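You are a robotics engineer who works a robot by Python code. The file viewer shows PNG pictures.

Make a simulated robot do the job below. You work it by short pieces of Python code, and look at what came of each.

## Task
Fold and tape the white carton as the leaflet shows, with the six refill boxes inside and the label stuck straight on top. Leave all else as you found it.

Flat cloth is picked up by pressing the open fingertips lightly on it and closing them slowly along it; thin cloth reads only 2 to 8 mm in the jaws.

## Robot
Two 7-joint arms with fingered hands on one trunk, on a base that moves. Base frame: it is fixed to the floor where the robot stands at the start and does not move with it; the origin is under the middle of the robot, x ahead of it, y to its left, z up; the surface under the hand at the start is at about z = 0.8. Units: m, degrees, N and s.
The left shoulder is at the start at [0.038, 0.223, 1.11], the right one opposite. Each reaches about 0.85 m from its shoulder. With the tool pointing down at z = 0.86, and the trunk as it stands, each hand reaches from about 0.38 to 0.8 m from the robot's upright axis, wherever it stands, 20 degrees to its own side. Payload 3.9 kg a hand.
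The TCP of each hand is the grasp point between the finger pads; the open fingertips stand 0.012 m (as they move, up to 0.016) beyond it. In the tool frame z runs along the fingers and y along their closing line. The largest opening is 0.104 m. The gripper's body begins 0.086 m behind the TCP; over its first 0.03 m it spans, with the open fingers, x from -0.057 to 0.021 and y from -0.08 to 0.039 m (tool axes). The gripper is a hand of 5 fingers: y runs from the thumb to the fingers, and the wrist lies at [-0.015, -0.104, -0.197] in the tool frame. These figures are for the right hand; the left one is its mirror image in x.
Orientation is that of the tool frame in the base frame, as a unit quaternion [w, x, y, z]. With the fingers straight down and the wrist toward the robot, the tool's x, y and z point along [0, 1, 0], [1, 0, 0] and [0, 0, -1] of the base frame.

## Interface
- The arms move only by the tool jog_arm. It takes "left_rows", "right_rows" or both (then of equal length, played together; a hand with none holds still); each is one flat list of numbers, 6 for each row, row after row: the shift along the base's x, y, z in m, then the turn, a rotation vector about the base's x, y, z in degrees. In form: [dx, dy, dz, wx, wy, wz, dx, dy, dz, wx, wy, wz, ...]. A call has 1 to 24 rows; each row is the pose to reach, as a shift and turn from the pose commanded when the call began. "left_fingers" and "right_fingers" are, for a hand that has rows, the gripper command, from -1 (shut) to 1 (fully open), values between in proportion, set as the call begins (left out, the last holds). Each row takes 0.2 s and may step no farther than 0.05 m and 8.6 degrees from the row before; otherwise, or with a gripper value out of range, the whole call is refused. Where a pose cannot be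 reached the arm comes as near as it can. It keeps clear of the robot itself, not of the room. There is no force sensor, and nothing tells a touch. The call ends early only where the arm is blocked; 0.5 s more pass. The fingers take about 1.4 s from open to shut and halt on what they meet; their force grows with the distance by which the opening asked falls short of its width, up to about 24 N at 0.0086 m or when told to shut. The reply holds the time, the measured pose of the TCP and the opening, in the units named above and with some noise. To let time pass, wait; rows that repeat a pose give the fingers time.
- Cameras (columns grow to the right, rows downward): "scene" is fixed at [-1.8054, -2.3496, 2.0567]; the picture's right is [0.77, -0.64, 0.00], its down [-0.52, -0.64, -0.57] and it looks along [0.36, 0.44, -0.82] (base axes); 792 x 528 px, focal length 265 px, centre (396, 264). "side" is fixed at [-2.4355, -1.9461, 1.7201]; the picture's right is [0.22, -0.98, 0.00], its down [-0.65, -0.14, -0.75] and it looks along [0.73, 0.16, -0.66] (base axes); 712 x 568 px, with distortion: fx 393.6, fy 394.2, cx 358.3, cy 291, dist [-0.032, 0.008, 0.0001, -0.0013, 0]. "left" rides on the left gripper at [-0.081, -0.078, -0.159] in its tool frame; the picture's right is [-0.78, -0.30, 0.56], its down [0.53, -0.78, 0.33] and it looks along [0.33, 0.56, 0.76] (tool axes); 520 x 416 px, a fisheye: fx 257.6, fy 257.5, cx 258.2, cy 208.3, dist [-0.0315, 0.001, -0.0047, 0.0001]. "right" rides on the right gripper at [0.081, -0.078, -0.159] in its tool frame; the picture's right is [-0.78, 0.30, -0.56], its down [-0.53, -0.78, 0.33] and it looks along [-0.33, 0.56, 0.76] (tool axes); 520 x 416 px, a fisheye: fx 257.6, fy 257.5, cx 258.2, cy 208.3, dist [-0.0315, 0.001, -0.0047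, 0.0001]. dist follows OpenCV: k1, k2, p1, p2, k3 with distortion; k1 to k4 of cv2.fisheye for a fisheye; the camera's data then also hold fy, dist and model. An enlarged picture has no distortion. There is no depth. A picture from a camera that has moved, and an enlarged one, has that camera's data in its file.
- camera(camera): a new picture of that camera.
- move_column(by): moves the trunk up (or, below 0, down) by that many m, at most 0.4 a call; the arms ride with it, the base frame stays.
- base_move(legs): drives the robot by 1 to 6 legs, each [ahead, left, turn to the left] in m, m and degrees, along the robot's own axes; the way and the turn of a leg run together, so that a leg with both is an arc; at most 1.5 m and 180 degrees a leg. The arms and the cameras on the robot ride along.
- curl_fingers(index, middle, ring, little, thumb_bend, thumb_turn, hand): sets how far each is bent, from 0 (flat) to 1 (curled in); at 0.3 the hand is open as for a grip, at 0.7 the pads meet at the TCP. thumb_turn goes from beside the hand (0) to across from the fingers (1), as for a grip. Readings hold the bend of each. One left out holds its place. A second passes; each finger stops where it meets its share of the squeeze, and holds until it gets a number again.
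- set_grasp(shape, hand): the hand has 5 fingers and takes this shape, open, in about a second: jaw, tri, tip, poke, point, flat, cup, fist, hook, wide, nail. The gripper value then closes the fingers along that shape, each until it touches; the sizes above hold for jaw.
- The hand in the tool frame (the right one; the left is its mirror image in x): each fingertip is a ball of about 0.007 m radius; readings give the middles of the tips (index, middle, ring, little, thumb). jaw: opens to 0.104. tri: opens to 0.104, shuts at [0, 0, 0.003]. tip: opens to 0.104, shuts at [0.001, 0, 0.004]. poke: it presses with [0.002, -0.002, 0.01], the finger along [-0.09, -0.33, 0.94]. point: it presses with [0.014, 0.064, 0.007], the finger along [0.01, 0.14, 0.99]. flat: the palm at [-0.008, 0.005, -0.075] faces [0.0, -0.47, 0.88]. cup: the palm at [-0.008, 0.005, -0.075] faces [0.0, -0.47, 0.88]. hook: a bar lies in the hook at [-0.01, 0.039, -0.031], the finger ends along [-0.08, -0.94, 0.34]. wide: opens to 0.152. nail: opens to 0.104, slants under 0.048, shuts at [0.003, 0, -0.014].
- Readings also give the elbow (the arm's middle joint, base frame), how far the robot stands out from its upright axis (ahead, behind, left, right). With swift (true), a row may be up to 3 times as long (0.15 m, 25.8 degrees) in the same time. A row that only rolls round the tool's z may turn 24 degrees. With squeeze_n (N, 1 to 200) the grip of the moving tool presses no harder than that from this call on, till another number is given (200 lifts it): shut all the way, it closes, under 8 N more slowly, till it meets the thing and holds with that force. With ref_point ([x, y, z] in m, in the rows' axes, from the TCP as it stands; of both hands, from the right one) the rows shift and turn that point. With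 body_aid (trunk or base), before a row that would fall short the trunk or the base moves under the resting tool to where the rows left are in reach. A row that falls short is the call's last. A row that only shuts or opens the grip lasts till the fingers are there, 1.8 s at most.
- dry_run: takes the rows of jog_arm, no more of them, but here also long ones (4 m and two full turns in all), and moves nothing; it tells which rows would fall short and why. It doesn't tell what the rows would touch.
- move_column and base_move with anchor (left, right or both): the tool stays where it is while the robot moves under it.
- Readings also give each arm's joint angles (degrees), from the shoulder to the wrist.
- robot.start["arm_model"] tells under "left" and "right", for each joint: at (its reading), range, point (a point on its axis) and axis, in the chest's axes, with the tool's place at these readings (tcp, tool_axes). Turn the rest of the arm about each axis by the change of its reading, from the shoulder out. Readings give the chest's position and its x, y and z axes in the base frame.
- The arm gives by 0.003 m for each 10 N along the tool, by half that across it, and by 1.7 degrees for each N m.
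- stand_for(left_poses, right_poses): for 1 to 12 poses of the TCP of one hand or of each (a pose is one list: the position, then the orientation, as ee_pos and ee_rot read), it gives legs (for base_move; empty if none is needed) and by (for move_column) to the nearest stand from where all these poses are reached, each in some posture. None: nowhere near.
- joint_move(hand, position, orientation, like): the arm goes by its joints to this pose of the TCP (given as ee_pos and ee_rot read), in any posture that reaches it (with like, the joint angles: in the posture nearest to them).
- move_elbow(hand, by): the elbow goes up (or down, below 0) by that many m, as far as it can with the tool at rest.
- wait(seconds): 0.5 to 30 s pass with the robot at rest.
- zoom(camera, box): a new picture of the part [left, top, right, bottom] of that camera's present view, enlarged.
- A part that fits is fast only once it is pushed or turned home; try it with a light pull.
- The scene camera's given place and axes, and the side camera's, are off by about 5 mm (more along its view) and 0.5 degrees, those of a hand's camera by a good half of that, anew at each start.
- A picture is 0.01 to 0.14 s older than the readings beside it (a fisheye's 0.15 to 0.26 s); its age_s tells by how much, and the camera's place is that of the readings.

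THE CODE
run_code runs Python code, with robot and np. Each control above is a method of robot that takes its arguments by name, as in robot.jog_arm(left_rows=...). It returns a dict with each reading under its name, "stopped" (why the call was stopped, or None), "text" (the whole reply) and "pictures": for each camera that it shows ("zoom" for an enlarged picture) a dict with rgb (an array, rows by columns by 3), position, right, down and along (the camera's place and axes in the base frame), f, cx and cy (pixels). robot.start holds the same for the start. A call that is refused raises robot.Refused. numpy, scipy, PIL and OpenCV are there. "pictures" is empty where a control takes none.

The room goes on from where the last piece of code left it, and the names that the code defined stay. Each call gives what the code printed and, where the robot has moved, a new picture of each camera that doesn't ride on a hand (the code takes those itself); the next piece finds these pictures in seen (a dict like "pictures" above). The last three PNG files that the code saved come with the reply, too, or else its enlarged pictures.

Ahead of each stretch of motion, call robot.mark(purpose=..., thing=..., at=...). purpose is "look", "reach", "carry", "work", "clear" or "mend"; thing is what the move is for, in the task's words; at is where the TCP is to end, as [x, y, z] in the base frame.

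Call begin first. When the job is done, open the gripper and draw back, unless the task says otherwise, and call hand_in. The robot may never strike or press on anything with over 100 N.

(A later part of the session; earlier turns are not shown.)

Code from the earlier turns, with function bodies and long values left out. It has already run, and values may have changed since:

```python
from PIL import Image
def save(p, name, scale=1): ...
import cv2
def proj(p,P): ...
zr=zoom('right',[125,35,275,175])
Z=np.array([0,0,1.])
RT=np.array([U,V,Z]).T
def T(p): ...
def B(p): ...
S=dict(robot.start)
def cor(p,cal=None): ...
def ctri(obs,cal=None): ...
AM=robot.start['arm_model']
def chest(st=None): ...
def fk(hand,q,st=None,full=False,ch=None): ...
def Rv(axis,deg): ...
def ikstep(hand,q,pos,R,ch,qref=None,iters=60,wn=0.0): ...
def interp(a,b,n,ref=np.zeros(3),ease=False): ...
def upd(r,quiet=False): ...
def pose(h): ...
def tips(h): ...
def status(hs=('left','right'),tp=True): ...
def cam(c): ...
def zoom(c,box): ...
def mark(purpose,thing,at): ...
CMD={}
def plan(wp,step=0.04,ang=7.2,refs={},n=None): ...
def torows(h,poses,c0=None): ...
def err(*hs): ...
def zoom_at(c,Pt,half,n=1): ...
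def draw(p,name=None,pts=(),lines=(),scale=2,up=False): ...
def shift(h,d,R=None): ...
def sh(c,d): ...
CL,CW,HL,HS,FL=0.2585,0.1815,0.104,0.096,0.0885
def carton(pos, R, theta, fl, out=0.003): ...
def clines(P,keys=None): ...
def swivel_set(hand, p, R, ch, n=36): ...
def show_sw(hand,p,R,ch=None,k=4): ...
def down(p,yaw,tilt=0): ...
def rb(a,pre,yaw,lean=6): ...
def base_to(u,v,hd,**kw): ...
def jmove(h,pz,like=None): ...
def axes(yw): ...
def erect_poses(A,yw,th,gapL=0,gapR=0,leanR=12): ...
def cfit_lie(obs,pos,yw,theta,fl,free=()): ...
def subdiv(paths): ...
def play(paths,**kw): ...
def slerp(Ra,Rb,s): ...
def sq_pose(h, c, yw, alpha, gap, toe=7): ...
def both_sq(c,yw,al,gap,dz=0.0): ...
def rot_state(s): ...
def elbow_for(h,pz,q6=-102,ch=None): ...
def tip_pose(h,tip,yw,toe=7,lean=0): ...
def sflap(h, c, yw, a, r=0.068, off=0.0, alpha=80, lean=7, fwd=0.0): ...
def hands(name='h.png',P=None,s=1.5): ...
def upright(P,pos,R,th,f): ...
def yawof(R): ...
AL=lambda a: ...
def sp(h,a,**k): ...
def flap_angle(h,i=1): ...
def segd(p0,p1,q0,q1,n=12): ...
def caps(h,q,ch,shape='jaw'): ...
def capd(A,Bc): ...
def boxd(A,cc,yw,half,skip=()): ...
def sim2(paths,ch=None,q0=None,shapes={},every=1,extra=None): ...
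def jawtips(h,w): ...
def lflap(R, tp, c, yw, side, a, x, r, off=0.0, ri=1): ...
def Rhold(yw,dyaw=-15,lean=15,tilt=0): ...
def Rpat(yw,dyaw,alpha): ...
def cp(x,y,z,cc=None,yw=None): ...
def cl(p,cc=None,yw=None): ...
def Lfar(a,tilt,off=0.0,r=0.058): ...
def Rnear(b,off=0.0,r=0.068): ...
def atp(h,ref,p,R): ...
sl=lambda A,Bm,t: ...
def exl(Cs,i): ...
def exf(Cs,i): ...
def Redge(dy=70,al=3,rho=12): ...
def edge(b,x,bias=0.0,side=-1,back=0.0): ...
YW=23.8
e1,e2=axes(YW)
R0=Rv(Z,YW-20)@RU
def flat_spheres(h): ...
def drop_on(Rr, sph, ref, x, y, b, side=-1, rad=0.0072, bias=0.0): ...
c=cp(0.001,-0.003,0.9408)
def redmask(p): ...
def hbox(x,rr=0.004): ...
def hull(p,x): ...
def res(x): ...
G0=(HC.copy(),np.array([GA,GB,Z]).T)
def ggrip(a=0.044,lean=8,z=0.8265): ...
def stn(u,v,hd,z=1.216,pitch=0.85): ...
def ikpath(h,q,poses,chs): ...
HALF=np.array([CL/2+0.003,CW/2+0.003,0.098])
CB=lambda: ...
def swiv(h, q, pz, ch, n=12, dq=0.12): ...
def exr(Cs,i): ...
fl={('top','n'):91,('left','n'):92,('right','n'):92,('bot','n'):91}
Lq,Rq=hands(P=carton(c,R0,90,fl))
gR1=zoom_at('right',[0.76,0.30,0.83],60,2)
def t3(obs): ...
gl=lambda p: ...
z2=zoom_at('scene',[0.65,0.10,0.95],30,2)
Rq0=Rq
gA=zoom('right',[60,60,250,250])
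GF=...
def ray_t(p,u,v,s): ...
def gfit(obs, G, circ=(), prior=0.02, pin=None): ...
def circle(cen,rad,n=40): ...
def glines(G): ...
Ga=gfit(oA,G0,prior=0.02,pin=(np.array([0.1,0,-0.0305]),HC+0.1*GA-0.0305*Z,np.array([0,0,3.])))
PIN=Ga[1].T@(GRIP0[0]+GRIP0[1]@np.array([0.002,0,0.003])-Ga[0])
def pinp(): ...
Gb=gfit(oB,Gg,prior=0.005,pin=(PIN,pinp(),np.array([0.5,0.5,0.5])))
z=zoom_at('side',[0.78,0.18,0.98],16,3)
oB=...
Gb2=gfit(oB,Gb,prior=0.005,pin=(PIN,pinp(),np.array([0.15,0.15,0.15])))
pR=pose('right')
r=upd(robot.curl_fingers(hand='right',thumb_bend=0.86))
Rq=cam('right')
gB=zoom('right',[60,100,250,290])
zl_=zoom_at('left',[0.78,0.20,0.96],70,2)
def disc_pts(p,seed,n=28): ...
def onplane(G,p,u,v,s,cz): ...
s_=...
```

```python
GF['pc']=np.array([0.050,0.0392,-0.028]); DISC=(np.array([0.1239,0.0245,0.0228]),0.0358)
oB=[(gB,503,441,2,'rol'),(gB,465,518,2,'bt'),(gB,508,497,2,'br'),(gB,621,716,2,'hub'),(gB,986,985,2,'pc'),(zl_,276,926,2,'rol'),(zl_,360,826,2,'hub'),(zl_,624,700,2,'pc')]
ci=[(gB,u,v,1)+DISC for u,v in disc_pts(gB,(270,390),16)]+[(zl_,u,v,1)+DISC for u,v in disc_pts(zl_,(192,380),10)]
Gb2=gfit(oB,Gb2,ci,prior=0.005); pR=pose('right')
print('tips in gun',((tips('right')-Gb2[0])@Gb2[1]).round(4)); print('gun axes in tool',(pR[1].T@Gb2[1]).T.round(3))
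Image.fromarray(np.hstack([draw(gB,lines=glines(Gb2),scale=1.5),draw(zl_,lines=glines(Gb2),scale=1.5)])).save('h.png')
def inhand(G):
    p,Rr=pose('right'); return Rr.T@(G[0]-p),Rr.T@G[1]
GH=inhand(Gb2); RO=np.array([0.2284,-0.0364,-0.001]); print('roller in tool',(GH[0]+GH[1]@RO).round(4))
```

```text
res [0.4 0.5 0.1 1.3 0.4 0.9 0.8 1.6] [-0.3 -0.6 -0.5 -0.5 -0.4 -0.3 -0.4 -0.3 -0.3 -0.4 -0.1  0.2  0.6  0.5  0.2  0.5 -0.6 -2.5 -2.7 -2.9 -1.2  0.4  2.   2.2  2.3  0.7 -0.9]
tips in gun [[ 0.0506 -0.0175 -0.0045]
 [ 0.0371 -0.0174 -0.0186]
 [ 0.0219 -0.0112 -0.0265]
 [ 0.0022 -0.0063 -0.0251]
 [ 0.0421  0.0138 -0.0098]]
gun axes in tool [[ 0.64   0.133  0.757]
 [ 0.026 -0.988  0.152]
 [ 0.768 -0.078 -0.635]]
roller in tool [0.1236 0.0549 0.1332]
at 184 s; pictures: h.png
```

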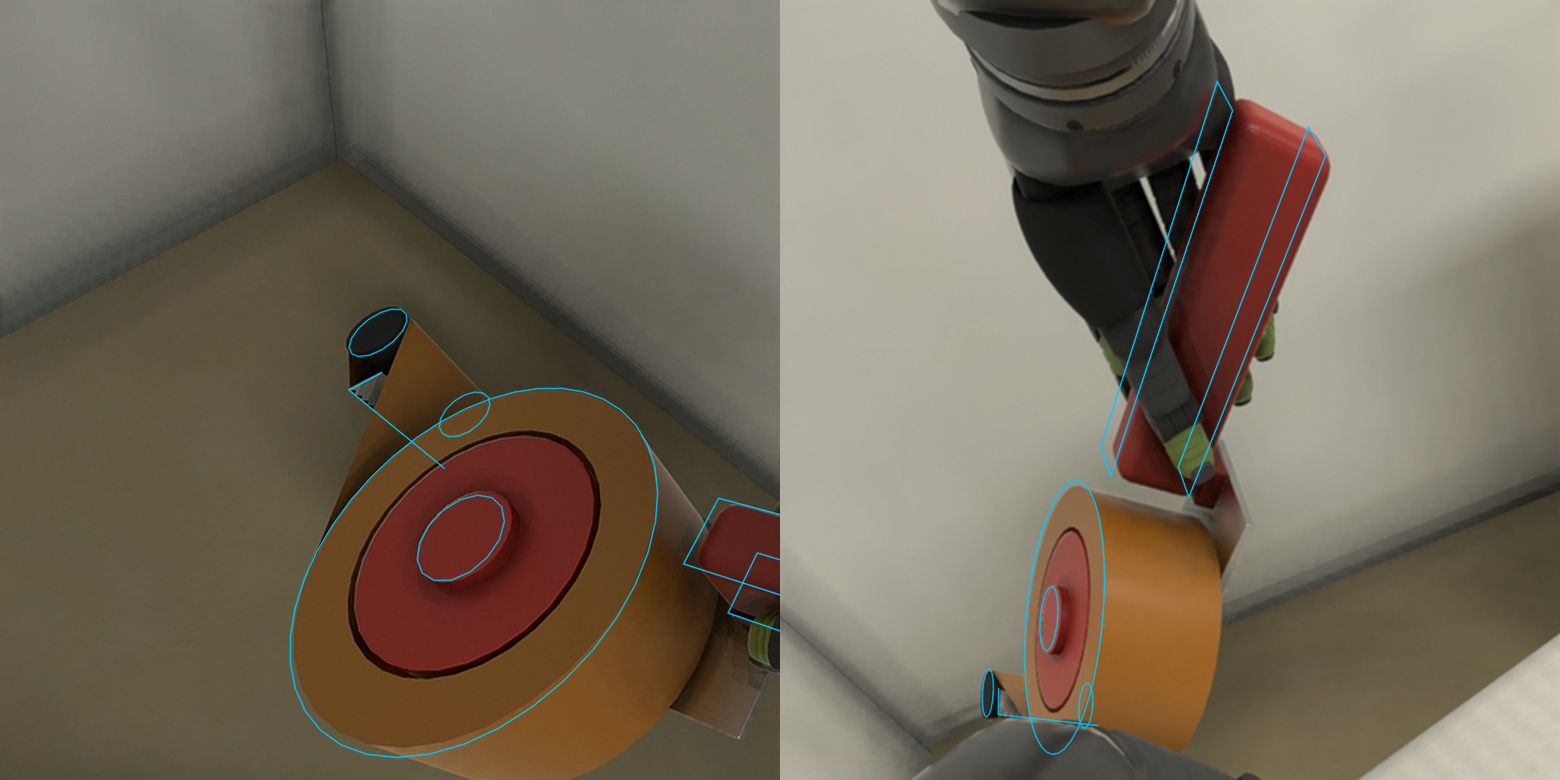

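```python
def gframe(x,z,psi,y=0.0):
    m=-e1; s,cs=np.sin(np.radians(psi)),np.cos(np.radians(psi)); a=-s*m-cs*Z; b=-cs*m+s*Z; Rg=np.array([a,b,np.cross(a,b)]).T
    return cp(x,y,z)-Rg@RO,Rg
def g2t(G): Rr=G[1]@GH[1].T; return G[0]-Rr@GH[0],Rr
def t2g(pz): return pz[0]+pz[1]@GH[0],pz[1]@GH[1]
def gpose(x,z,psi,y=0.0): return g2t(gframe(x,z,psi,y))
def gcaps(pz):
    p,Rg=t2g(pz); t=lambda *v:p+Rg@np.array(v)
    return {'roller':(t(0.2284,-0.0364,-0.016),t(0.2284,-0.0364,0.012),0.013),'neck':(t(0.215,-0.022,0),t(0.15,0,0),0.026),'roll':(t(0.124,0.025,0),t(0.124,0.025,0),0.06),'handle':(t(0.05,0,0),t(-0.05,0,0),0.018)}
XW=CL/2+0.003; ZT=0.9945; rr=0.012
key=[(XW+rr+0.02,ZT-0.05,-45),(XW+rr,ZT-0.05,-45),(XW+rr,ZT-0.005,-35),(XW-0.005,ZT+rr,-22),(0.06,ZT+rr,-15),(0.01,ZT+rr,-8),(-0.06,ZT+rr,15),(-XW+0.005,ZT+rr,35),(-XW-rr,ZT-0.005,48),(-XW-rr,ZT-0.068,50),(-XW-rr-0.005,ZT-0.068,30)]
poses=[gpose(*k) for k in key]
def Rlow(tilt=62,dyaw=-15): return Rv(Z,dyaw)@down([0,0,0],YW,tilt)[1]
JT=jawtips('left',0.056); JT[:,2]-=0.002
def Llow(x=0.0,y=-0.068,dz=0.0,tilt=55,dyaw=-15): 
    Rr=Rlow(tilt,dyaw); return atp('left',JT[1],cp(x,y,ZT+0.008+dz),Rr)
def best_q(h,pz,ch,qref):
    L=swivel_set(h,pz[0],pz[1],ch); 
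    return min(L,key=lambda t:np.abs((t[0]-qref)*[1,1,1,1,.5,1,.5]).sum()+3*max(0,20-t[3]))[0] if L else None
for st in [(0.04,-0.023,45),(0.01,-0.03,32),(-0.026,-0.047,20),(0.0,0.0,28)]:
    ch=stn(*st); print('=====',st)
    chs=[stn(*(np.array([0.04,-0.023,45])+(np.array(st)-[0.04,-0.023,45])*t)) for t in np.linspace(0.1,1,10)]
    ql,_=ikpath('left',np.array(S['left_joint angles']),[CMD['left']]*10,chs); ql2,_=ikpath('left',ql,interp(CMD['left'],Llow(),8),[ch]*8)
    qr=best_q('right',poses[0],ch,np.array([50,40,-50,100,50,-50,0.])); prev=poses[0]
    print('left',ql.round(),ql2.round(),caps('left',ql2,ch)['elbow'][0].round(2))
    for k,pz in zip(key,poses):
        qr,e=ikpath('right',qr,interp(prev,pz,4),[ch]*4); prev=pz; Cr=caps('right',qr,ch); Cr.update(gcaps(pz)); Cl=caps('left',ql if k[0]>0 else ql2,ch)
        print(np.round(k,3),qr.round().astype(int),'e%.3f'%e,'el',Cr['elbow'][0].round(2),'wr',Cr['wrist'][0].round(2),'%.3f %s-%s'%capd(Cl,Cr))
```

```text
===== (0.04, -0.023, 45)
left [ 67.   4. -69.  97.  46. -73.  53.] [  43.    5. -100.  115.  -48.  -75.   81.] [0.04 0.3  0.97]
[  0.164   0.944 -45.   ] [-14  37  69  98 113 -92 -84] e0.000 el [ 0.32 -0.36  0.97] wr [ 0.57 -0.4   1.13] 0.211 fing-roller
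[  0.144   0.944 -45.   ] [-14  35  67 102 112 -90 -83] e0.000 el [ 0.31 -0.36  0.96] wr [ 0.57 -0.38  1.13] 0.192 fing-roller
[  0.144   0.99  -35.   ] [-14  45  69 111 110 -88 -71] e0.000 el [ 0.35 -0.38  1.  ] wr [ 0.55 -0.35  1.22] 0.181 fing-roller
[  0.127   1.006 -22.   ] [-15  57  66 122 104 -85 -59] e0.000 el [ 0.38 -0.4   1.06] wr [ 0.52 -0.28  1.3 ] 0.162 fing-roller
[  0.06    1.006 -15.   ] [-15  71  55 132  96 -73 -42] e0.000 el [ 0.42 -0.4   1.13] wr [ 0.48 -0.18  1.33] 0.096 fing-roller
[ 0.01   1.006 -8.   ] [-17  94  48 135  91 -61 -25] e0.000 el [ 0.45 -0.39  1.25] wr [ 0.44 -0.1   1.35] 0.048 fing-roller
[-0.06   1.006 15.   ] [-29 146  53 121  95 -57  -6] e0.000 el [ 0.43 -0.19  1.45] wr [0.35 0.1  1.38] 0.044 fing-neck
[-0.127  1.006 35.   ] [ -66  147   89   98   80 -100   -8] e0.193 el [ 0.51 -0.1   1.33] wr [0.42 0.18 1.38] 0.092 fing-neck
[-0.144  0.99  48.   ] [ -66  147   82   91   82 -104   -6] e0.307 el [ 0.51 -0.1   1.33] wr [0.46 0.2  1.36] 0.109 fing-neck
[-0.144  0.927 50.   ] [-66 147  76  93  81 -99  -1] e0.327 el [ 0.51 -0.1   1.32] wr [0.46 0.2  1.32] 0.112 fing-roll
[-0.149  0.927 30.   ] [-66 147  80 103  75 -88   1] e0.182 el [ 0.51 -0.1   1.33] wr [0.41 0.19 1.33] 0.081 fing-roll
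===== (0.01, -0.03, 32)
left [ 66.  15. -65. 100.  44. -75.  57.] [ 45.  10. -96. 115. -48. -81.  83.] [0.07 0.32 0.98]
[  0.164   0.944 -45.   ] [ 13  39  41  87 104 -92 -86] e0.000 el [ 0.31 -0.36  0.98] wr [ 0.57 -0.4   1.13] 0.211 fing-roller
[  0.144   0.944 -45.   ] [ 13  38  40  91 103 -90 -84] e0.000 el [ 0.31 -0.36  0.97] wr [ 0.57 -0.38  1.13] 0.192 fing-roller
[  0.144   0.99  -35.   ] [ 19  46  34 100 100 -89 -73] e0.000 el [ 0.34 -0.37  1.01] wr [ 0.55 -0.35  1.22] 0.181 fing-roller
[  0.127   1.006 -22.   ] [ 29  54  19 109  94 -87 -62] e0.000 el [ 0.37 -0.39  1.06] wr [ 0.52 -0.28  1.3 ] 0.162 fing-roller
[  0.06    1.006 -15.   ] [ 45  53  -2 118  84 -85 -48] e0.000 el [ 0.41 -0.35  1.09] wr [ 0.48 -0.18  1.33] 0.096 fing-roller
[ 0.01   1.006 -8.   ] [ 60  45 -20 120  73 -92 -38] e0.000 el [ 0.44 -0.29  1.11] wr [ 0.44 -0.1   1.35] 0.048 fing-roller
[-0.06   1.006 15.   ] [  84   18  -50  106   57 -108  -30] e0.000 el [ 0.45 -0.12  1.19] wr [0.35 0.1  1.38] 0.044 fing-neck
[-0.127  1.006 35.   ] [  94   -9  -66   74   51 -110  -35] e0.000 el [0.37 0.01 1.24] wr [0.28 0.28 1.36] 0.092 fing-neck
[-0.144  0.99  48.   ] [  97  -23  -78   49   52 -105  -43] e0.015 el [0.31 0.07 1.25] wr [0.25 0.36 1.31] 0.109 fing-neck
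[-0.144  0.927 50.   ] [ 93 -23 -89  48  56 -99 -39] e0.029 el [0.31 0.07 1.23] wr [0.26 0.37 1.24] 0.087 palm-elbow
[-0.149  0.927 30.   ] [ 93  -3 -80  81  57 -96 -24] e0.000 el [ 0.39 -0.01  1.23] wr [0.28 0.27 1.29] 0.081 fing-roll
===== (-0.026, -0.047, 20)
left [ 65.  27. -61. 102.  44. -75.  59.] [ 44.  19. -89. 117. -47. -84.  84.] [0.08 0.32 0.99]
[  0.164   0.944 -45.   ] [  44   60  -31   69  142  -65 -107] e0.000 el [ 0.28 -0.47  1.1 ] wr [ 0.57 -0.4   1.13] 0.211 fing-roller
[  0.144   0.944 -45.   ] [  43   60  -32   73  141  -61 -106] e0.000 el [ 0.28 -0.47  1.1 ] wr [ 0.57 -0.38  1.13] 0.192 fing-roller
[  0.144   0.99  -35.   ] [ 56  64 -38  83 129 -59 -91] e0.000 el [ 0.29 -0.48  1.14] wr [ 0.55 -0.35  1.22] 0.181 fing-roller
[  0.127   1.006 -22.   ] [ 71  61 -46  92 111 -61 -74] e0.000 el [ 0.31 -0.46  1.17] wr [ 0.52 -0.28  1.3 ] 0.162 fing-roller
[  0.06    1.006 -15.   ] [ 79  53 -53 100  95 -61 -56] e0.000 el [ 0.34 -0.42  1.18] wr [ 0.48 -0.18  1.33] 0.096 fing-roller
[ 0.01   1.006 -8.   ] [ 86  42 -59 102  84 -66 -44] e0.000 el [ 0.37 -0.36  1.21] wr [ 0.44 -0.1   1.35] 0.048 fing-roller
[-0.06   1.006 15.   ] [101  12 -73  87  72 -82 -35] e0.000 el [ 0.38 -0.19  1.28] wr [0.35 0.1  1.38] 0.044 fing-neck
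[-0.127  1.006 35.   ] [107 -22 -83  50  70 -88 -45] e0.000 el [ 0.28 -0.02  1.3 ] wr [0.28 0.28 1.36] 0.092 fing-neck
[-0.144  0.99  48.   ] [105 -23 -91  30  68 -91 -52] e0.197 el [ 0.28 -0.02  1.29] wr [0.38 0.26 1.33] 0.109 fing-neck
[-0.144  0.927 50.   ] [ 94 -23 -91  31  57 -90 -50] e0.215 el [ 0.29 -0.01  1.23] wr [0.39 0.27 1.24] 0.109 palm-elbow
[-0.149  0.927 30.   ] [ 99 -19 -86  59  64 -82 -36] e0.000 el [ 0.3  -0.03  1.26] wr [0.28 0.27 1.29] 0.081 fing-roll
===== (0.0, 0.0, 28)
left [ 66.  15. -65. 101.  41. -78.  62.] [  49.    6. -100.  113.  -45.  -90.   86.] [0.11 0.33 1.  ]
[  0.164   0.944 -45.   ] [ 38  89 -53  79   1  61  49] e0.000 el [ 0.29 -0.47  1.21] wr [ 0.57 -0.4   1.13] 0.211 fing-roller
[  0.144   0.944 -45.   ] [ 38  90 -53  83   1  58  48] e0.000 el [ 0.29 -0.47  1.21] wr [ 0.57 -0.38  1.13] 0.192 fing-roller
[  0.144   0.99  -35.   ] [ 44  93 -44  93 -19  52  68] e0.000 el [ 0.28 -0.48  1.23] wr [ 0.55 -0.35  1.22] 0.181 fing-roller
[  0.127   1.006 -22.   ] [ 51  87 -33 103 -53  54  99] e0.000 el [ 0.3  -0.46  1.21] wr [ 0.52 -0.28  1.3 ] 0.162 fing-roller
[  0.06    1.006 -15.   ] [ 63  73 -35 114 -79  62 125] e0.000 el [ 0.35 -0.42  1.18] wr [ 0.48 -0.18  1.33] 0.096 fing-roller
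[ 0.01   1.006 -8.   ] [ 74  59 -42 117 -95  73 140] e0.000 el [ 0.4  -0.35  1.18] wr [ 0.44 -0.1   1.35] 0.048 fing-roller
[-0.06   1.006 15.   ] [  94   25  -62  107 -112   96  153] e0.000 el [ 0.44 -0.16  1.24] wr [0.35 0.1  1.38] 0.044 fing-neck
[-0.127  1.006 35.   ] [ 101   -5  -76   78 -117  103  149] e0.000 el [0.37 0.   1.28] wr [0.28 0.28 1.36] 0.092 fing-neck
[-0.144  0.99  48.   ] [ 101  -22  -85   57 -119  103  141] e0.000 el [0.31 0.07 1.27] wr [0.24 0.36 1.31] 0.109 fing-neck
[-0.144  0.927 50.   ] [  94  -23  -90   56 -122   99  143] e0.003 el [0.31 0.08 1.23] wr [0.24 0.37 1.24] 0.093 palm-elbow
[-0.149  0.927 30.   ] [  94   -2  -80   85 -121   95  156] e0.000 el [ 0.39 -0.01  1.24] wr [0.28 0.27 1.29] 0.081 fing-roll
at 184 s; pictures: none, as the robot has not moved
```

```python
key=[(XW+rr+0.02,ZT-0.05,-35),(XW+rr,ZT-0.05,-35),(XW+rr,ZT-0.005,-30),(XW-0.005,ZT+rr,-22),(0.06,ZT+rr,-15),(0.01,ZT+rr,-8),(-0.06,ZT+rr,15),(-XW+0.005,ZT+rr,33),(-XW-rr,ZT-0.005,45),(-XW-rr,ZT-0.068,47),(-XW-rr-0.005,ZT-0.068,30)]
poses=[gpose(*k) for k in key]; RNG=np.array(AM['right']['range'])
Gn=t2g(CMD['right']); Gs=gframe(*key[0]); ro=lambda G:G[0]+G[1]@RO
def gat(p,Rg): return g2t((np.array(p)-Rg@RO,Rg))
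tr=[gat([0.755,0.30,0.99],sl(Gn[1],Gs[1],0.08)),gat([0.68,0.15,1.05],sl(Gn[1],Gs[1],0.35)),gat([0.60,-0.02,1.045],sl(Gn[1],Gs[1],0.75)),gat(cp(XW+rr+0.03,0.0,1.0),Gs[1]),poses[0]]
print(ro(Gn).round(3))
def margin(q): return np.minimum(q-RNG[:,0],RNG[:,1]-q)
def track(st,z=1.216,show=False):
    s1=np.array([0.04,-0.023,45]); ch=stn(*st,z=z); q=np.array(S['right_joint angles'],float); prev=CMD['right']; out=[]
    for i,pz in enumerate(tr+poses[1:]):
        t=min(1,max(0,(i-1)/2)); chi=stn(*(s1+(np.array(st)-s1)*t),z=1.216+(z-1.216)*t)
        q,e=ikpath('right',q,interp(prev,pz,4),[chi]*4); prev=pz; out.append((margin(q).min() if e<1e-3 else -e*1000,int(margin(q).argmin())+1))
        if show: Pj=fk('right',q,full=True,ch=chi)[2]; print(i,q.round().astype(int),'e%.3f'%e,T(Pj[3]).round(2),T(Pj[5]).round(2))
    return out
res_=[]
for z in (1.216,1.27):
  for u in (-0.03,0.0,0.04):
    for v in (-0.023,0.03,0.07):
        for hd in (25,35,45):
            o=track((u,v,hd),z); m=min(o); res_.append((round(m[0],1),m[1],o.index(m),u,v,hd,z))
for x in sorted(res_,reverse=True)[:14]: print(x)
track((0.04,-0.023,45),show=True);
```

```text
[0.799 0.346 0.877]
(np.float64(17.2), 5, 4, -0.03, -0.023, 45, 1.27)
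(np.float64(16.9), 6, 12, -0.03, -0.023, 45, 1.216)
(np.float64(15.9), 6, 12, -0.03, 0.03, 45, 1.27)
(np.float64(15.0), 6, 12, 0.0, -0.023, 45, 1.216)
(np.float64(12.4), 6, 12, -0.03, 0.03, 45, 1.216)
(np.float64(12.3), 6, 12, -0.03, 0.07, 45, 1.27)
(np.float64(12.3), 4, 9, 0.04, 0.07, 35, 1.216)
(np.float64(12.3), 2, 13, 0.04, 0.03, 35, 1.216)
(np.float64(12.2), 4, 9, 0.0, -0.023, 45, 1.27)
(np.float64(10.6), 4, 9, 0.0, 0.03, 45, 1.27)
(np.float64(10.4), 6, 12, 0.0, 0.03, 45, 1.216)
(np.float64(9.5), 5, 4, 0.0, 0.07, 35, 1.216)
(np.float64(9.2), 4, 10, 0.0, 0.07, 45, 1.27)
(np.float64(9.0), 4, 9, 0.04, -0.023, 45, 1.216)
0 [ 94  54 -81  83  59 -73  60] e0.000 [ 0.53 -0.2   1.23] [0.63 0.08 1.29]
1 [ 96  88 -76 112  70 -60  33] e0.000 [ 0.46 -0.38  1.22] [ 0.58 -0.12  1.32]
2 [108 119 -86 110 122 -50 -54] e0.000 [ 0.32 -0.48  1.18] [ 0.56 -0.33  1.28]
3 [120 125 -96 106 137 -66 -91] e0.000 [ 0.3  -0.48  1.13] [ 0.56 -0.38  1.24]
4 [ 122  129 -106  107  136  -61  -98] e0.000 [ 0.28 -0.47  1.11] [ 0.56 -0.37  1.18]
5 [ 122  129 -107  111  135  -58  -96] e0.000 [ 0.28 -0.47  1.11] [ 0.55 -0.35  1.18]
6 [117 124 -95 115 131 -59 -84] e0.000 [ 0.3  -0.48  1.14] [ 0.54 -0.33  1.25]
7 [112 118 -84 122 122 -59 -70] e0.000 [ 0.33 -0.47  1.17] [ 0.52 -0.28  1.3 ]
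8 [106 105 -77 132 104 -56 -45] e0.000 [ 0.39 -0.45  1.2 ] [ 0.48 -0.18  1.33]
9 [106  87 -73 135  90 -65 -25] e0.000 [ 0.46 -0.38  1.23] [ 0.44 -0.1   1.35]
10 [111  42 -80 121  79 -92  -7] e0.000 [ 0.52 -0.15  1.31] [0.35 0.1  1.38]
11 [ 112   11  -89   92   78 -100  -13] e0.000 [0.45 0.01 1.34] [0.28 0.26 1.36]
12 [ 109   -5  -95   74   77 -102  -20] e0.000 [0.39 0.08 1.32] [0.24 0.35 1.32]
13 [ 103   -7 -100   73   74  -99  -18] e0.000 [0.39 0.09 1.28] [0.24 0.36 1.25]
14 [106  11 -94  96  71 -93  -5] e0.000 [0.46 0.02 1.3 ] [0.28 0.27 1.29]
at 184 s; pictures: none, as the robot has not moved
```

```python
ch=chest(); ql=np.array(S['left_joint angles'])
for tl,dy,x in ((30,-15,-0.04),(45,-15,-0.04),(45,-30,-0.04),(45,-15,0.01),(55,-25,-0.02)):
    L2=Llow(x=x,tilt=tl,dyaw=dy); q2,e=ikpath('left',ql,interp(CMD['left'],L2,8),[ch]*8); Cl=caps('left',q2,ch)
    q=np.array(S['right_joint angles'],float); prev=CMD['right']; ds=[]
    for i,pz in enumerate(tr+poses[1:]):
        q,e=ikpath('right',q,interp(prev,pz,4),[ch]*4); prev=pz
        if i>=9: Cr=caps('right',q,ch); Cr.update(gcaps(pz)); ds.append('%.3f %s-%s'%capd(Cl,Cr))
    print((tl,dy,x),q2.round().astype(int),'el',Cl['elbow'][0].round(2),'wr',Cl['wrist'][0].round(2),'cam',Cl['cam'][0].round(2),ds); print('   ',cl(L2[0]+JT@L2[1].T).round(3).tolist())
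L2=Llow(x=-0.04,tilt=45,dyaw=-20)
RP=tr+poses[1:6]+[poses[5]]*3+poses[6:]; LP=[CMD['left']]*10+[sh(CMD['left'],[0,0,0.015]),sh(L2,[0,0,0.015]),L2]+[L2]*5
r=robot.dry_run(right_rows=torows('right',RP),left_rows=torows('left',LP)); print(r['text'][:1500])
```

```text
(30, -15, -0.04) [ 58   5 -91 127  -5 -88  72] el [0.08 0.35 1.04] wr [0.18 0.07 1.11] cam [ 0.24 -0.01  1.09] ['0.051 fing-roller', '0.027 fing-neck', '0.053 palm-roll', '0.071 palm-roll', '0.069 fing-roll', '0.045 fing-roll']
    [[-0.024, -0.073, 1.003], [-0.04, -0.068, 1.002], [-0.056, -0.065, 1.006], [-0.073, -0.069, 1.02], [-0.045, -0.131, 0.968]]
(45, -15, -0.04) [ 48   9 -96 125 -32 -79  75] el [0.04 0.34 0.99] wr [0.16 0.07 1.05] cam [ 0.22 -0.02  1.04] ['0.055 fing-roller', '0.032 fing-neck', '0.060 fing-neck', '0.076 fing-neck', '0.071 fing-roll', '0.048 fing-roll']
    [[-0.024, -0.073, 1.003], [-0.04, -0.068, 1.002], [-0.057, -0.066, 1.006], [-0.074, -0.073, 1.017], [-0.043, -0.12, 0.953]]
(45, -30, -0.04) [ 42  20 -85 126 -22 -52  63] el [-0.03  0.36  0.98] wr [0.16 0.13 1.05] cam [0.2  0.03 1.04] ['0.055 fing-roller', '0.029 fing-neck', '0.056 fing-neck', '0.068 palm-roll', '0.060 palm-roll', '0.042 palm-roll']
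    [[-0.025, -0.077, 1.003], [-0.04, -0.068, 1.002], [-0.055, -0.062, 1.006], [-0.074, -0.064, 1.017], [-0.056, -0.118, 0.953]]
(45, -15, 0.01) [  50   -1 -100  118  -31  -84   78] el [0.08 0.31 1.  ] wr [0.18 0.02 1.05] cam [ 0.24 -0.06  1.04] ['0.035 fing-roller', '0.047 fing-neck', '0.095 palm-roll', '0.117 fing-neck', '0.113 palm-roll', '0.088 fing-roll']
    [[0.026, -0.073, 1.003], [0.01, -0.068, 1.002], [-0.007, -0.066, 1.006], [-0.024, -0.073, 1.017], [0.007, -0.12, 0.953]]
(55, -25, -0.02) [ 36  15 -89 120 -46 -52  76] el [-0.02  0.33  0.95] wr [0.17 0.09 1.  ] cam [ 0.21 -0.    1.  ] ['0.046 fing-roller', '0.035 fing-neck', '0.072 fing-neck', '0.089 fing-neck', '0.081 palm-roll', '0.061 fing-roll']
    [[-0.005, -0.076, 1.003], [-0.02, -0.068, 1.002], [-0.036, -0.063, 1.006], [-0.055, -0.069, 1.014], [-0.028, -0.111, 0.945]]
every row is in reach
left fingertips at the last pose, as now bent (base frame): [[0.406, -0.06, 1.001], [0.413, -0.044, 1.003], [0.415, -0.029, 1.006], [0.413, -0.012, 1.016], [0.361, -0.041, 0.954]]
right fingertips at the last pose, as now bent (base frame): [[0.475, 0.141, 1.089], [0.488, 0.149, 1.102], [0.496, 0.151, 1.117], [0.494, 0.156, 1.139], [0.481, 0.119, 1.113]]
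at 184 s; pictures: scene, side
```

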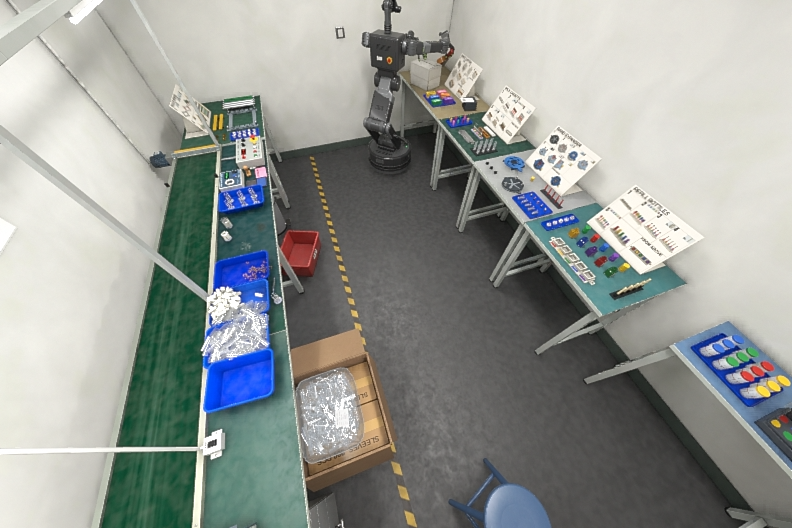

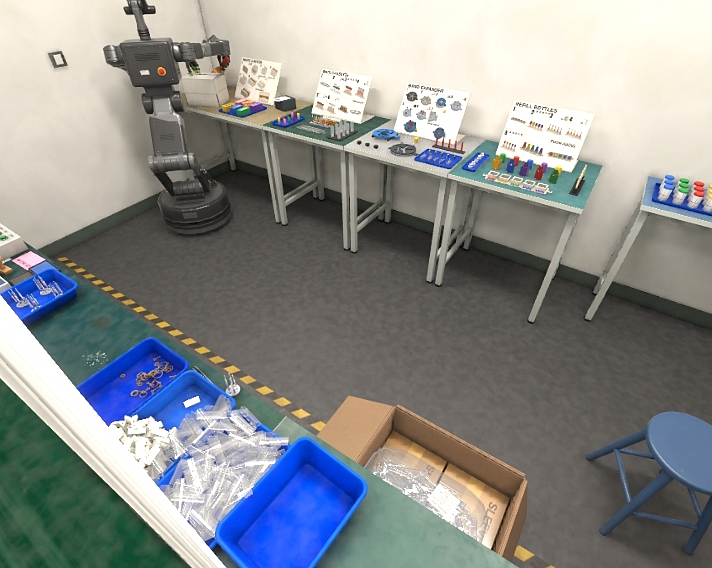

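```python
RT_=GH[0]+GH[1]@RO
pr=plan({'right':tr},step=0.04,ang=7,refs={'right':RT_})['right']; print(len(pr))
def exg(Cs,i):
    G=gcaps(pr[i]); A=dict(Cs['right']); A.update(G)
    lf=min((0.682+(p[2]-0.8)*0.33-p[0]-r_) if p[1]-r_<0.03 and p[2]-r_<1.18 else 9 for a,b,r_ in A.values() for p in (a,b))
    return '%s left %.3f leaflet %.3f'%(boxd(A,CB(),YW,HALF),capd(Cs['left'],G)[0],lf)
sim2({'right':pr},every=2,extra=exg);
```

```text
20
0 r [ 86  43 -83  65  57 -65  64] e0.000 el[ 0.53 -0.14  1.19]  | 0.151 palm-fore (0.144, 'roll') left 0.186 leaflet 0.208
2 r [ 91  50 -82  76  58 -72  62] e0.000 el[ 0.54 -0.17  1.22]  | 0.179 palm-cam (0.116, 'roll') left 0.148 leaflet 0.214
4 r [ 95  62 -80  92  60 -73  57] e0.000 el[ 0.53 -0.24  1.23]  | 0.183 palm-cam (0.084, 'roll') left 0.115 leaflet 0.226
6 r [ 97  77 -78 105  64 -68  45] e0.000 el[ 0.5  -0.32  1.23]  | 0.181 cam-cam (0.061, 'roll') left 0.114 leaflet 0.045
8 r [ 96  93 -76 114  73 -57  26] e0.000 el[ 0.44 -0.4   1.22]  | 0.191 cam-cam (0.041, 'roll') left 0.134 leaflet 0.073
10 r [ 97 108 -78 116  92 -45  -4] e0.000 el[ 0.38 -0.45  1.21]  | 0.234 cam-upper (0.035, 'neck') left 0.142 leaflet 0.085
12 r [104 117 -83 113 114 -46 -39] e0.000 el[ 0.33 -0.47  1.19]  | 0.234 cam-upper (0.031, 'neck') left 0.167 leaflet 0.094
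14 r [113 121 -88 109 127 -55 -64] e0.000 el[ 0.31 -0.47  1.16]  | 0.234 cam-upper (0.04, 'neck') left 0.189 leaflet 0.104
16 r [119 124 -92 106 134 -65 -82] e0.000 el[ 0.31 -0.47  1.14]  | 0.234 cam-upper (0.034, 'roller') left 0.205 leaflet 0.109
18 r [ 122  129 -103  107  136  -64  -95] e0.000 el[ 0.29 -0.47  1.11]  | 0.234 cam-upper (0.022, 'roller') left 0.211 leaflet 0.099
19 r [ 123  130 -106  107  135  -63  -97] e0.000 el[ 0.28 -0.47  1.11]  | 0.234 cam-upper (0.019, 'roller') left 0.212 leaflet 0.095
at 184 s; pictures: none, as the robot has not moved
```

```python
o=ctri([(z2,755,197,1.3),(z,722,143,1.2)]); LTC=T(o[0]); print('leaflet top-left',LTC.round(3),o[1])
la=np.array([0.682,0.022,0.8]); lb=LTC; lw=np.array([0,-0.42,0.])
def leafd(A):
    out=9; u1=lb-la; n1=np.linalg.norm(u1); u1=u1/n1
    for a,b,r_ in A.values():
        for p in np.linspace(a,b,5):
            s=np.clip((p-la)@u1,0,n1); t=np.clip((p-la)@lw/(lw@lw),0,1); out=min(out,np.linalg.norm(p-(la+s*u1+t*lw))-r_)
    return out
q=np.array(S['right_joint angles'],float); ds=[]
for pz in pr:
    q,e=ikstep('right',q,B(pz[0]),RT@pz[1],chest()); A=caps('right',q,chest()); A.update(gcaps(pz)); ds.append(round(leafd(A),3))
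print(ds)
if min(ds)>0.03:
    lt=shift('left',[0,0,-0.005]); PL=interp(CMD['left'],lt,4); PL+=[lt]*(len(pr)-4)
    mark('carry','tape gun',pr[-1][0])
    r=play({'right':pr,'left':PL}); status(); err()
    Gp=t2g(pose('right'))
    Lq,Rq=cam('left'),cam('right'); ln=clines(carton(c,R0,90,fl),('right','bot','botn','topn'))+glines(Gp)
    Image.fromarray(np.hstack([draw(Lq,lines=ln,scale=1.5),draw(Rq,lines=ln,scale=1.5)])).save('h.png')
    z2=zoom_at('scene',cp(0.15,0,1.0),26,3); draw(z2,'z2.png',lines=glines(Gp)[:5],scale=1.3)
    z=zoom_at('side',cp(0.15,0,0.98),26,3); draw(z,'z.png',lines=glines(Gp)[:5],scale=1.3)
```

```text
Traceback (most recent call last):
  File "code136", line 1, in <module>
    o=ctri([(z2,755,197,1.3),(z,722,143,1.2)]); LTC=T(o[0]); print('leaflet top-left',LTC.round(3),o[1])
  File "code11", line 65, in ctri
    def ctri(obs,cal=None): return tri(*[(cor(o[0],cal),)+tuple(o[1:]) for o in obs])
                                          ~~~^^^^^^^^^^
  File "code11", line 16, in cor
    if p.get('cor'): return p
       ^^^^^
AttributeError: 'float' object has no attribute 'get'
at 184 s; pictures: none, as the robot has not moved
```

```python
pa_=zoom_at('scene',[0.80,0.02,1.12],18,2); pb_=zoom_at('side',[0.80,0.02,1.12],24,2)
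Image.fromarray(np.hstack([draw(pa_,scale=1)[:528],draw(pb_,scale=1)[:528]])).save('z.png')
```

```text
at 184 s; pictures: z.png
```

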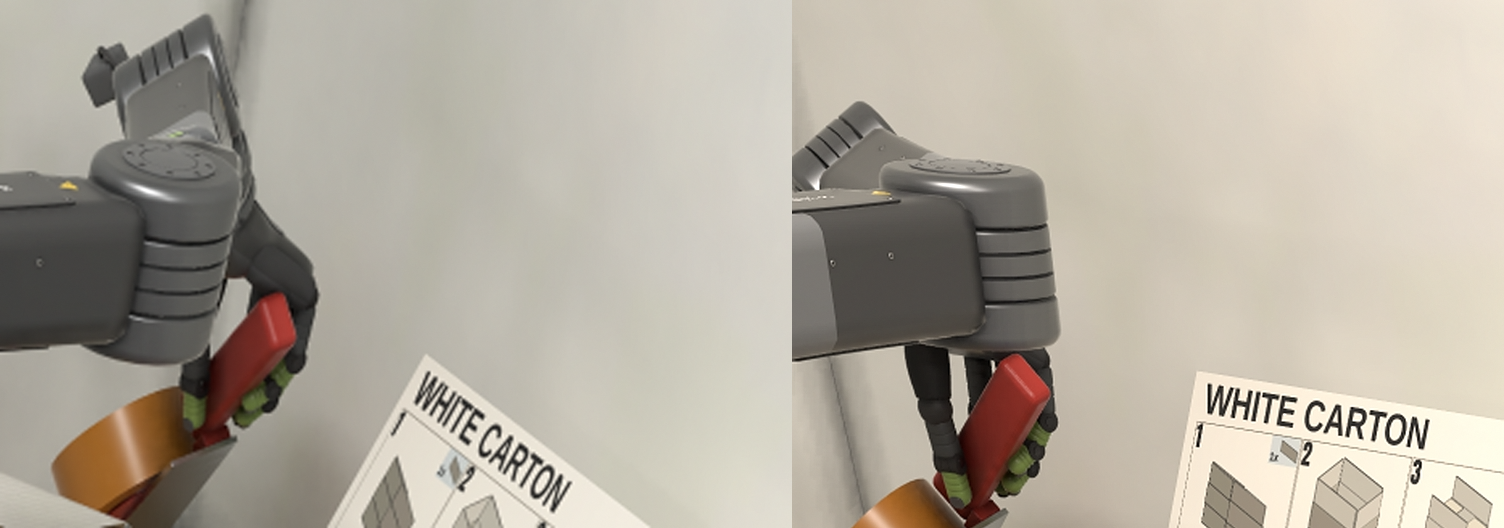

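```python
o=ctri([(pa_,426,354,1),(pb_,1196-792,371,1)]); LTC=T(o[0]); print('leaflet top-left',LTC.round(3),o[1])
la=np.array([0.682,0.022,0.8]); lb=LTC; lw=np.array([0,-0.42,0.])
def leafd(A):
    out=9; u1=lb-la; n1=np.linalg.norm(u1); u1=u1/n1
    for a,b,r_ in A.values():
        for p in np.linspace(a,b,5):
            s=np.clip((p-la)@u1,0,n1); t=np.clip((p-la)@lw/(lw@lw),0,1); out=min(out,np.linalg.norm(p-(la+s*u1+t*lw))-r_)
    return out
q=np.array(S['right_joint angles'],float); ds=[]
for pz in pr:
    q,e=ikstep('right',q,B(pz[0]),RT@pz[1],chest()); A=caps('right',q,chest()); A.update(gcaps(pz)); ds.append(round(float(leafd(A)),3))
print(ds)
def look(at,half=26,lines=True):
    global Lq,Rq,zs_,zd_
    Gp=t2g(pose('right')); Lq,Rq=cam('left'),cam('right'); ln=clines(carton(c,R0,90,fl),('right','left','bot','botn','topn'))+glines(Gp)[:5] if lines else ()
    Image.fromarray(np.hstack([draw(Lq,lines=ln,scale=1.5),draw(Rq,lines=ln,scale=1.5)])).save('h.png')
    zs_=zoom_at('scene',at,half*0.7,3); draw(zs_,'z2.png',scale=1.3); zd_=zoom_at('side',at,half,3); draw(zd_,'z.png',scale=1.3)
if min(ds)>0.03:
    lt=shift('left',[0,0,-0.005]); PL=interp(CMD['left'],lt,4); PL+=[lt]*(len(pr)-4)
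    mark('carry','tape gun',pr[-1][0])
    r=play({'right':pr,'left':PL}); status(); err(); look(cp(0.17,0,1.0),28)
```

```text
leaflet top-left [0.832 0.022 1.064] [0.0004, 0.0004]
[0.108, 0.114, 0.124, 0.121, 0.118, 0.119, 0.115, 0.113, 0.116, 0.122, 0.126, 0.13, 0.133, 0.138, 0.141, 0.143, 0.143, 0.136, 0.122, 0.115]
left tcp [0.4576 0.1477 1.0098] q [ 67   4 -69  98  45 -74  54] elbow [0.1   0.365 1.093] bend [0.49, 0.48, 0.48, 0.49, 0.5, 1.0] w 0.0548
   tips [[0.4925, 0.1474, 1.0097], [0.4912, 0.1628, 1.0057], [0.4892, 0.1798, 1.0057], [0.4873, 0.197, 1.0138], [0.4239, 0.1409, 1.0062]]
right tcp [ 0.6067 -0.1747  1.08  ] q [ 125  130 -107  107  134  -63  -96] elbow [ 0.28  -0.469  1.105] bend [0.66, 0.68, 0.72, 0.76, 0.7, 1.0] w 0.0179
   tips [[0.5989, -0.1621, 1.0788], [0.6145, -0.1653, 1.0911], [0.6271, -0.1729, 1.099], [0.6329, -0.1894, 1.1123], [0.6155, -0.1883, 1.0679]]
t 189.5 robot [ 0.04  -0.023] 45.0 chest [ 0.021 -0.041  1.218] pitch 0.8 [-0.33, 0.062]
left dev mm [-2.3 -1.5  6.2] deg [ 0.39 -0.24  0.17]
right dev mm [-0.6  0.1 -0.2] deg [0.36 0.33 0.16]
at 189 s; pictures: scene, side, h.png, z2.png, z.png
```

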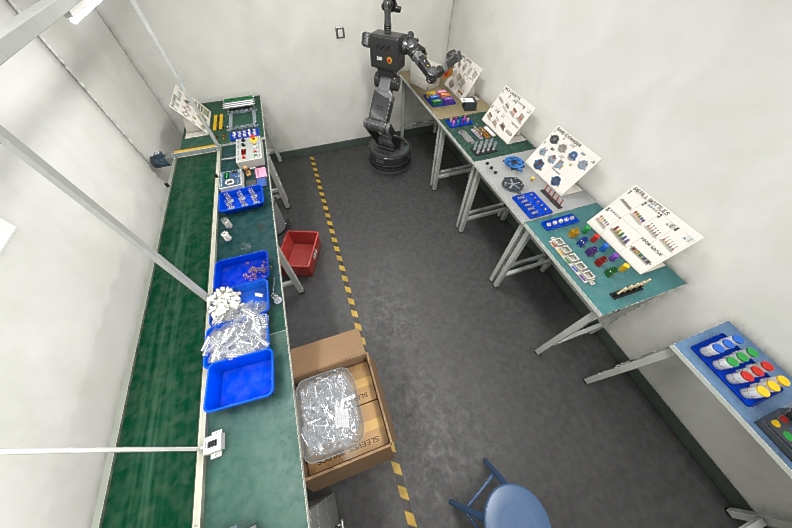

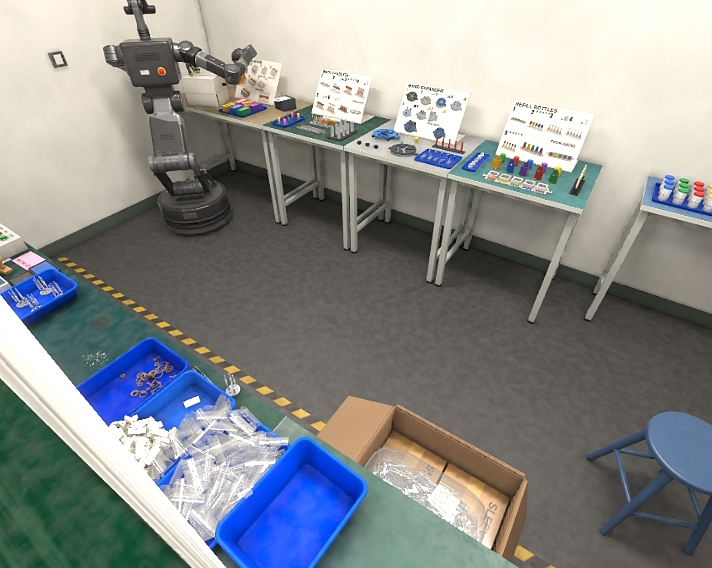

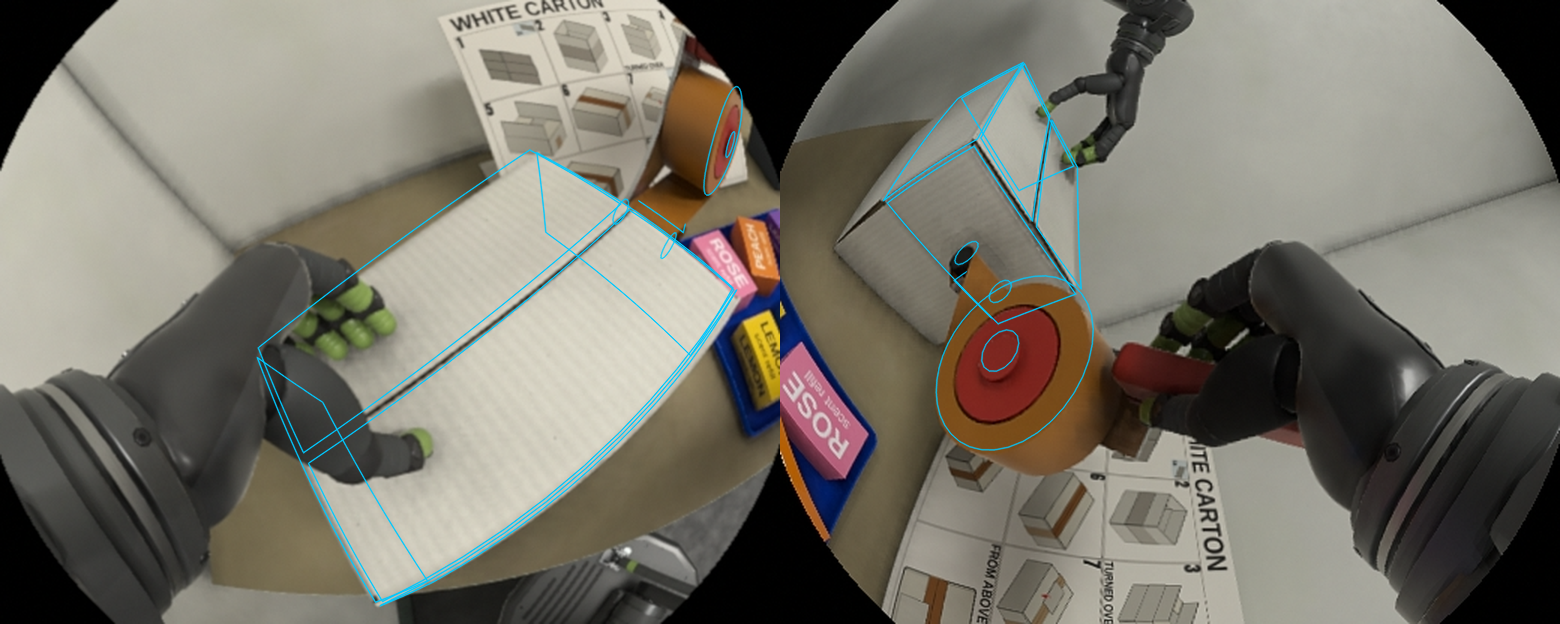

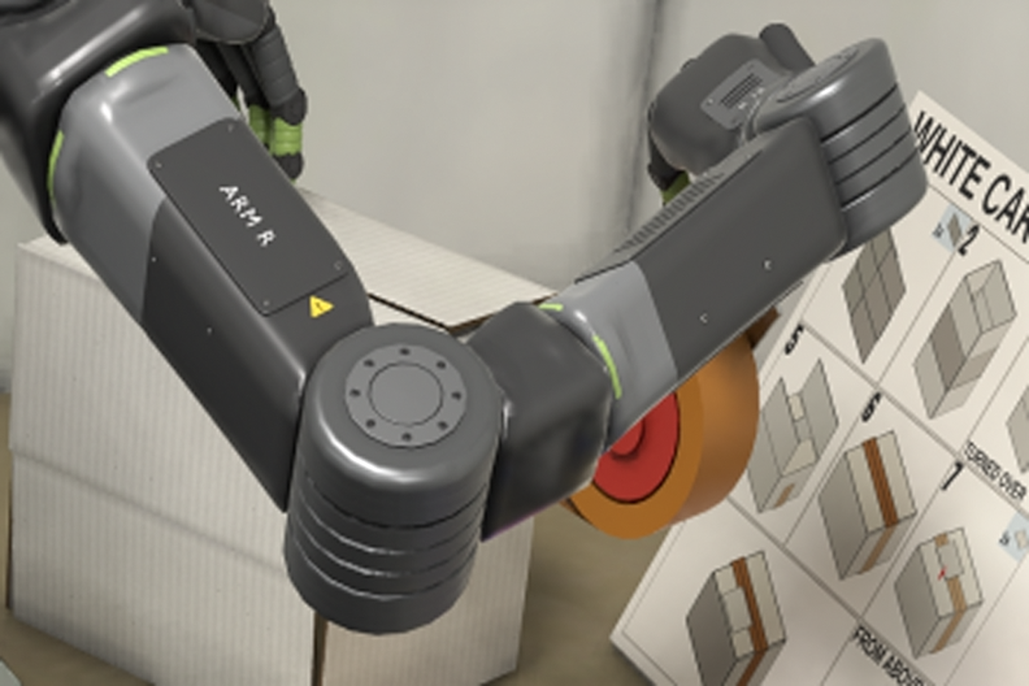

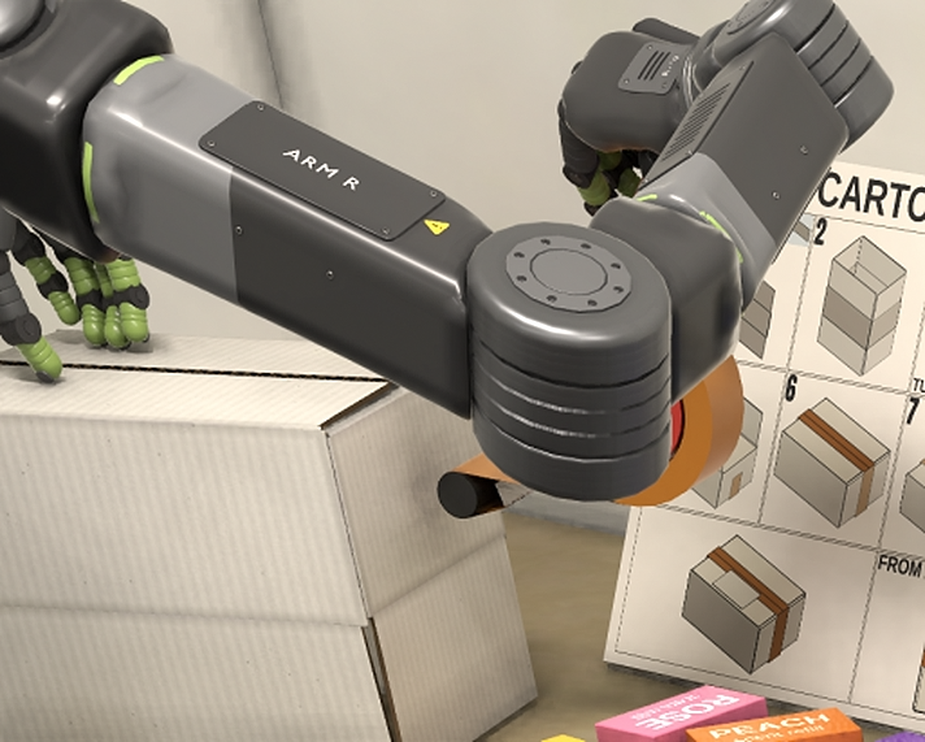

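```python
gB=zoom('right',[60,100,250,290]); gC=zoom('right',[25,30,215,220]); zl_=zoom('left',[380,30,520,210])
Image.fromarray(np.hstack([draw(gB,scale=1.5),draw(gC,scale=1.5)])).save('h.png'); save(zl_,'z.png',2); print(zl_['rgb'].shape)
```

```text
(520, 520, 3)
at 189 s; pictures: h.png, z.png
```

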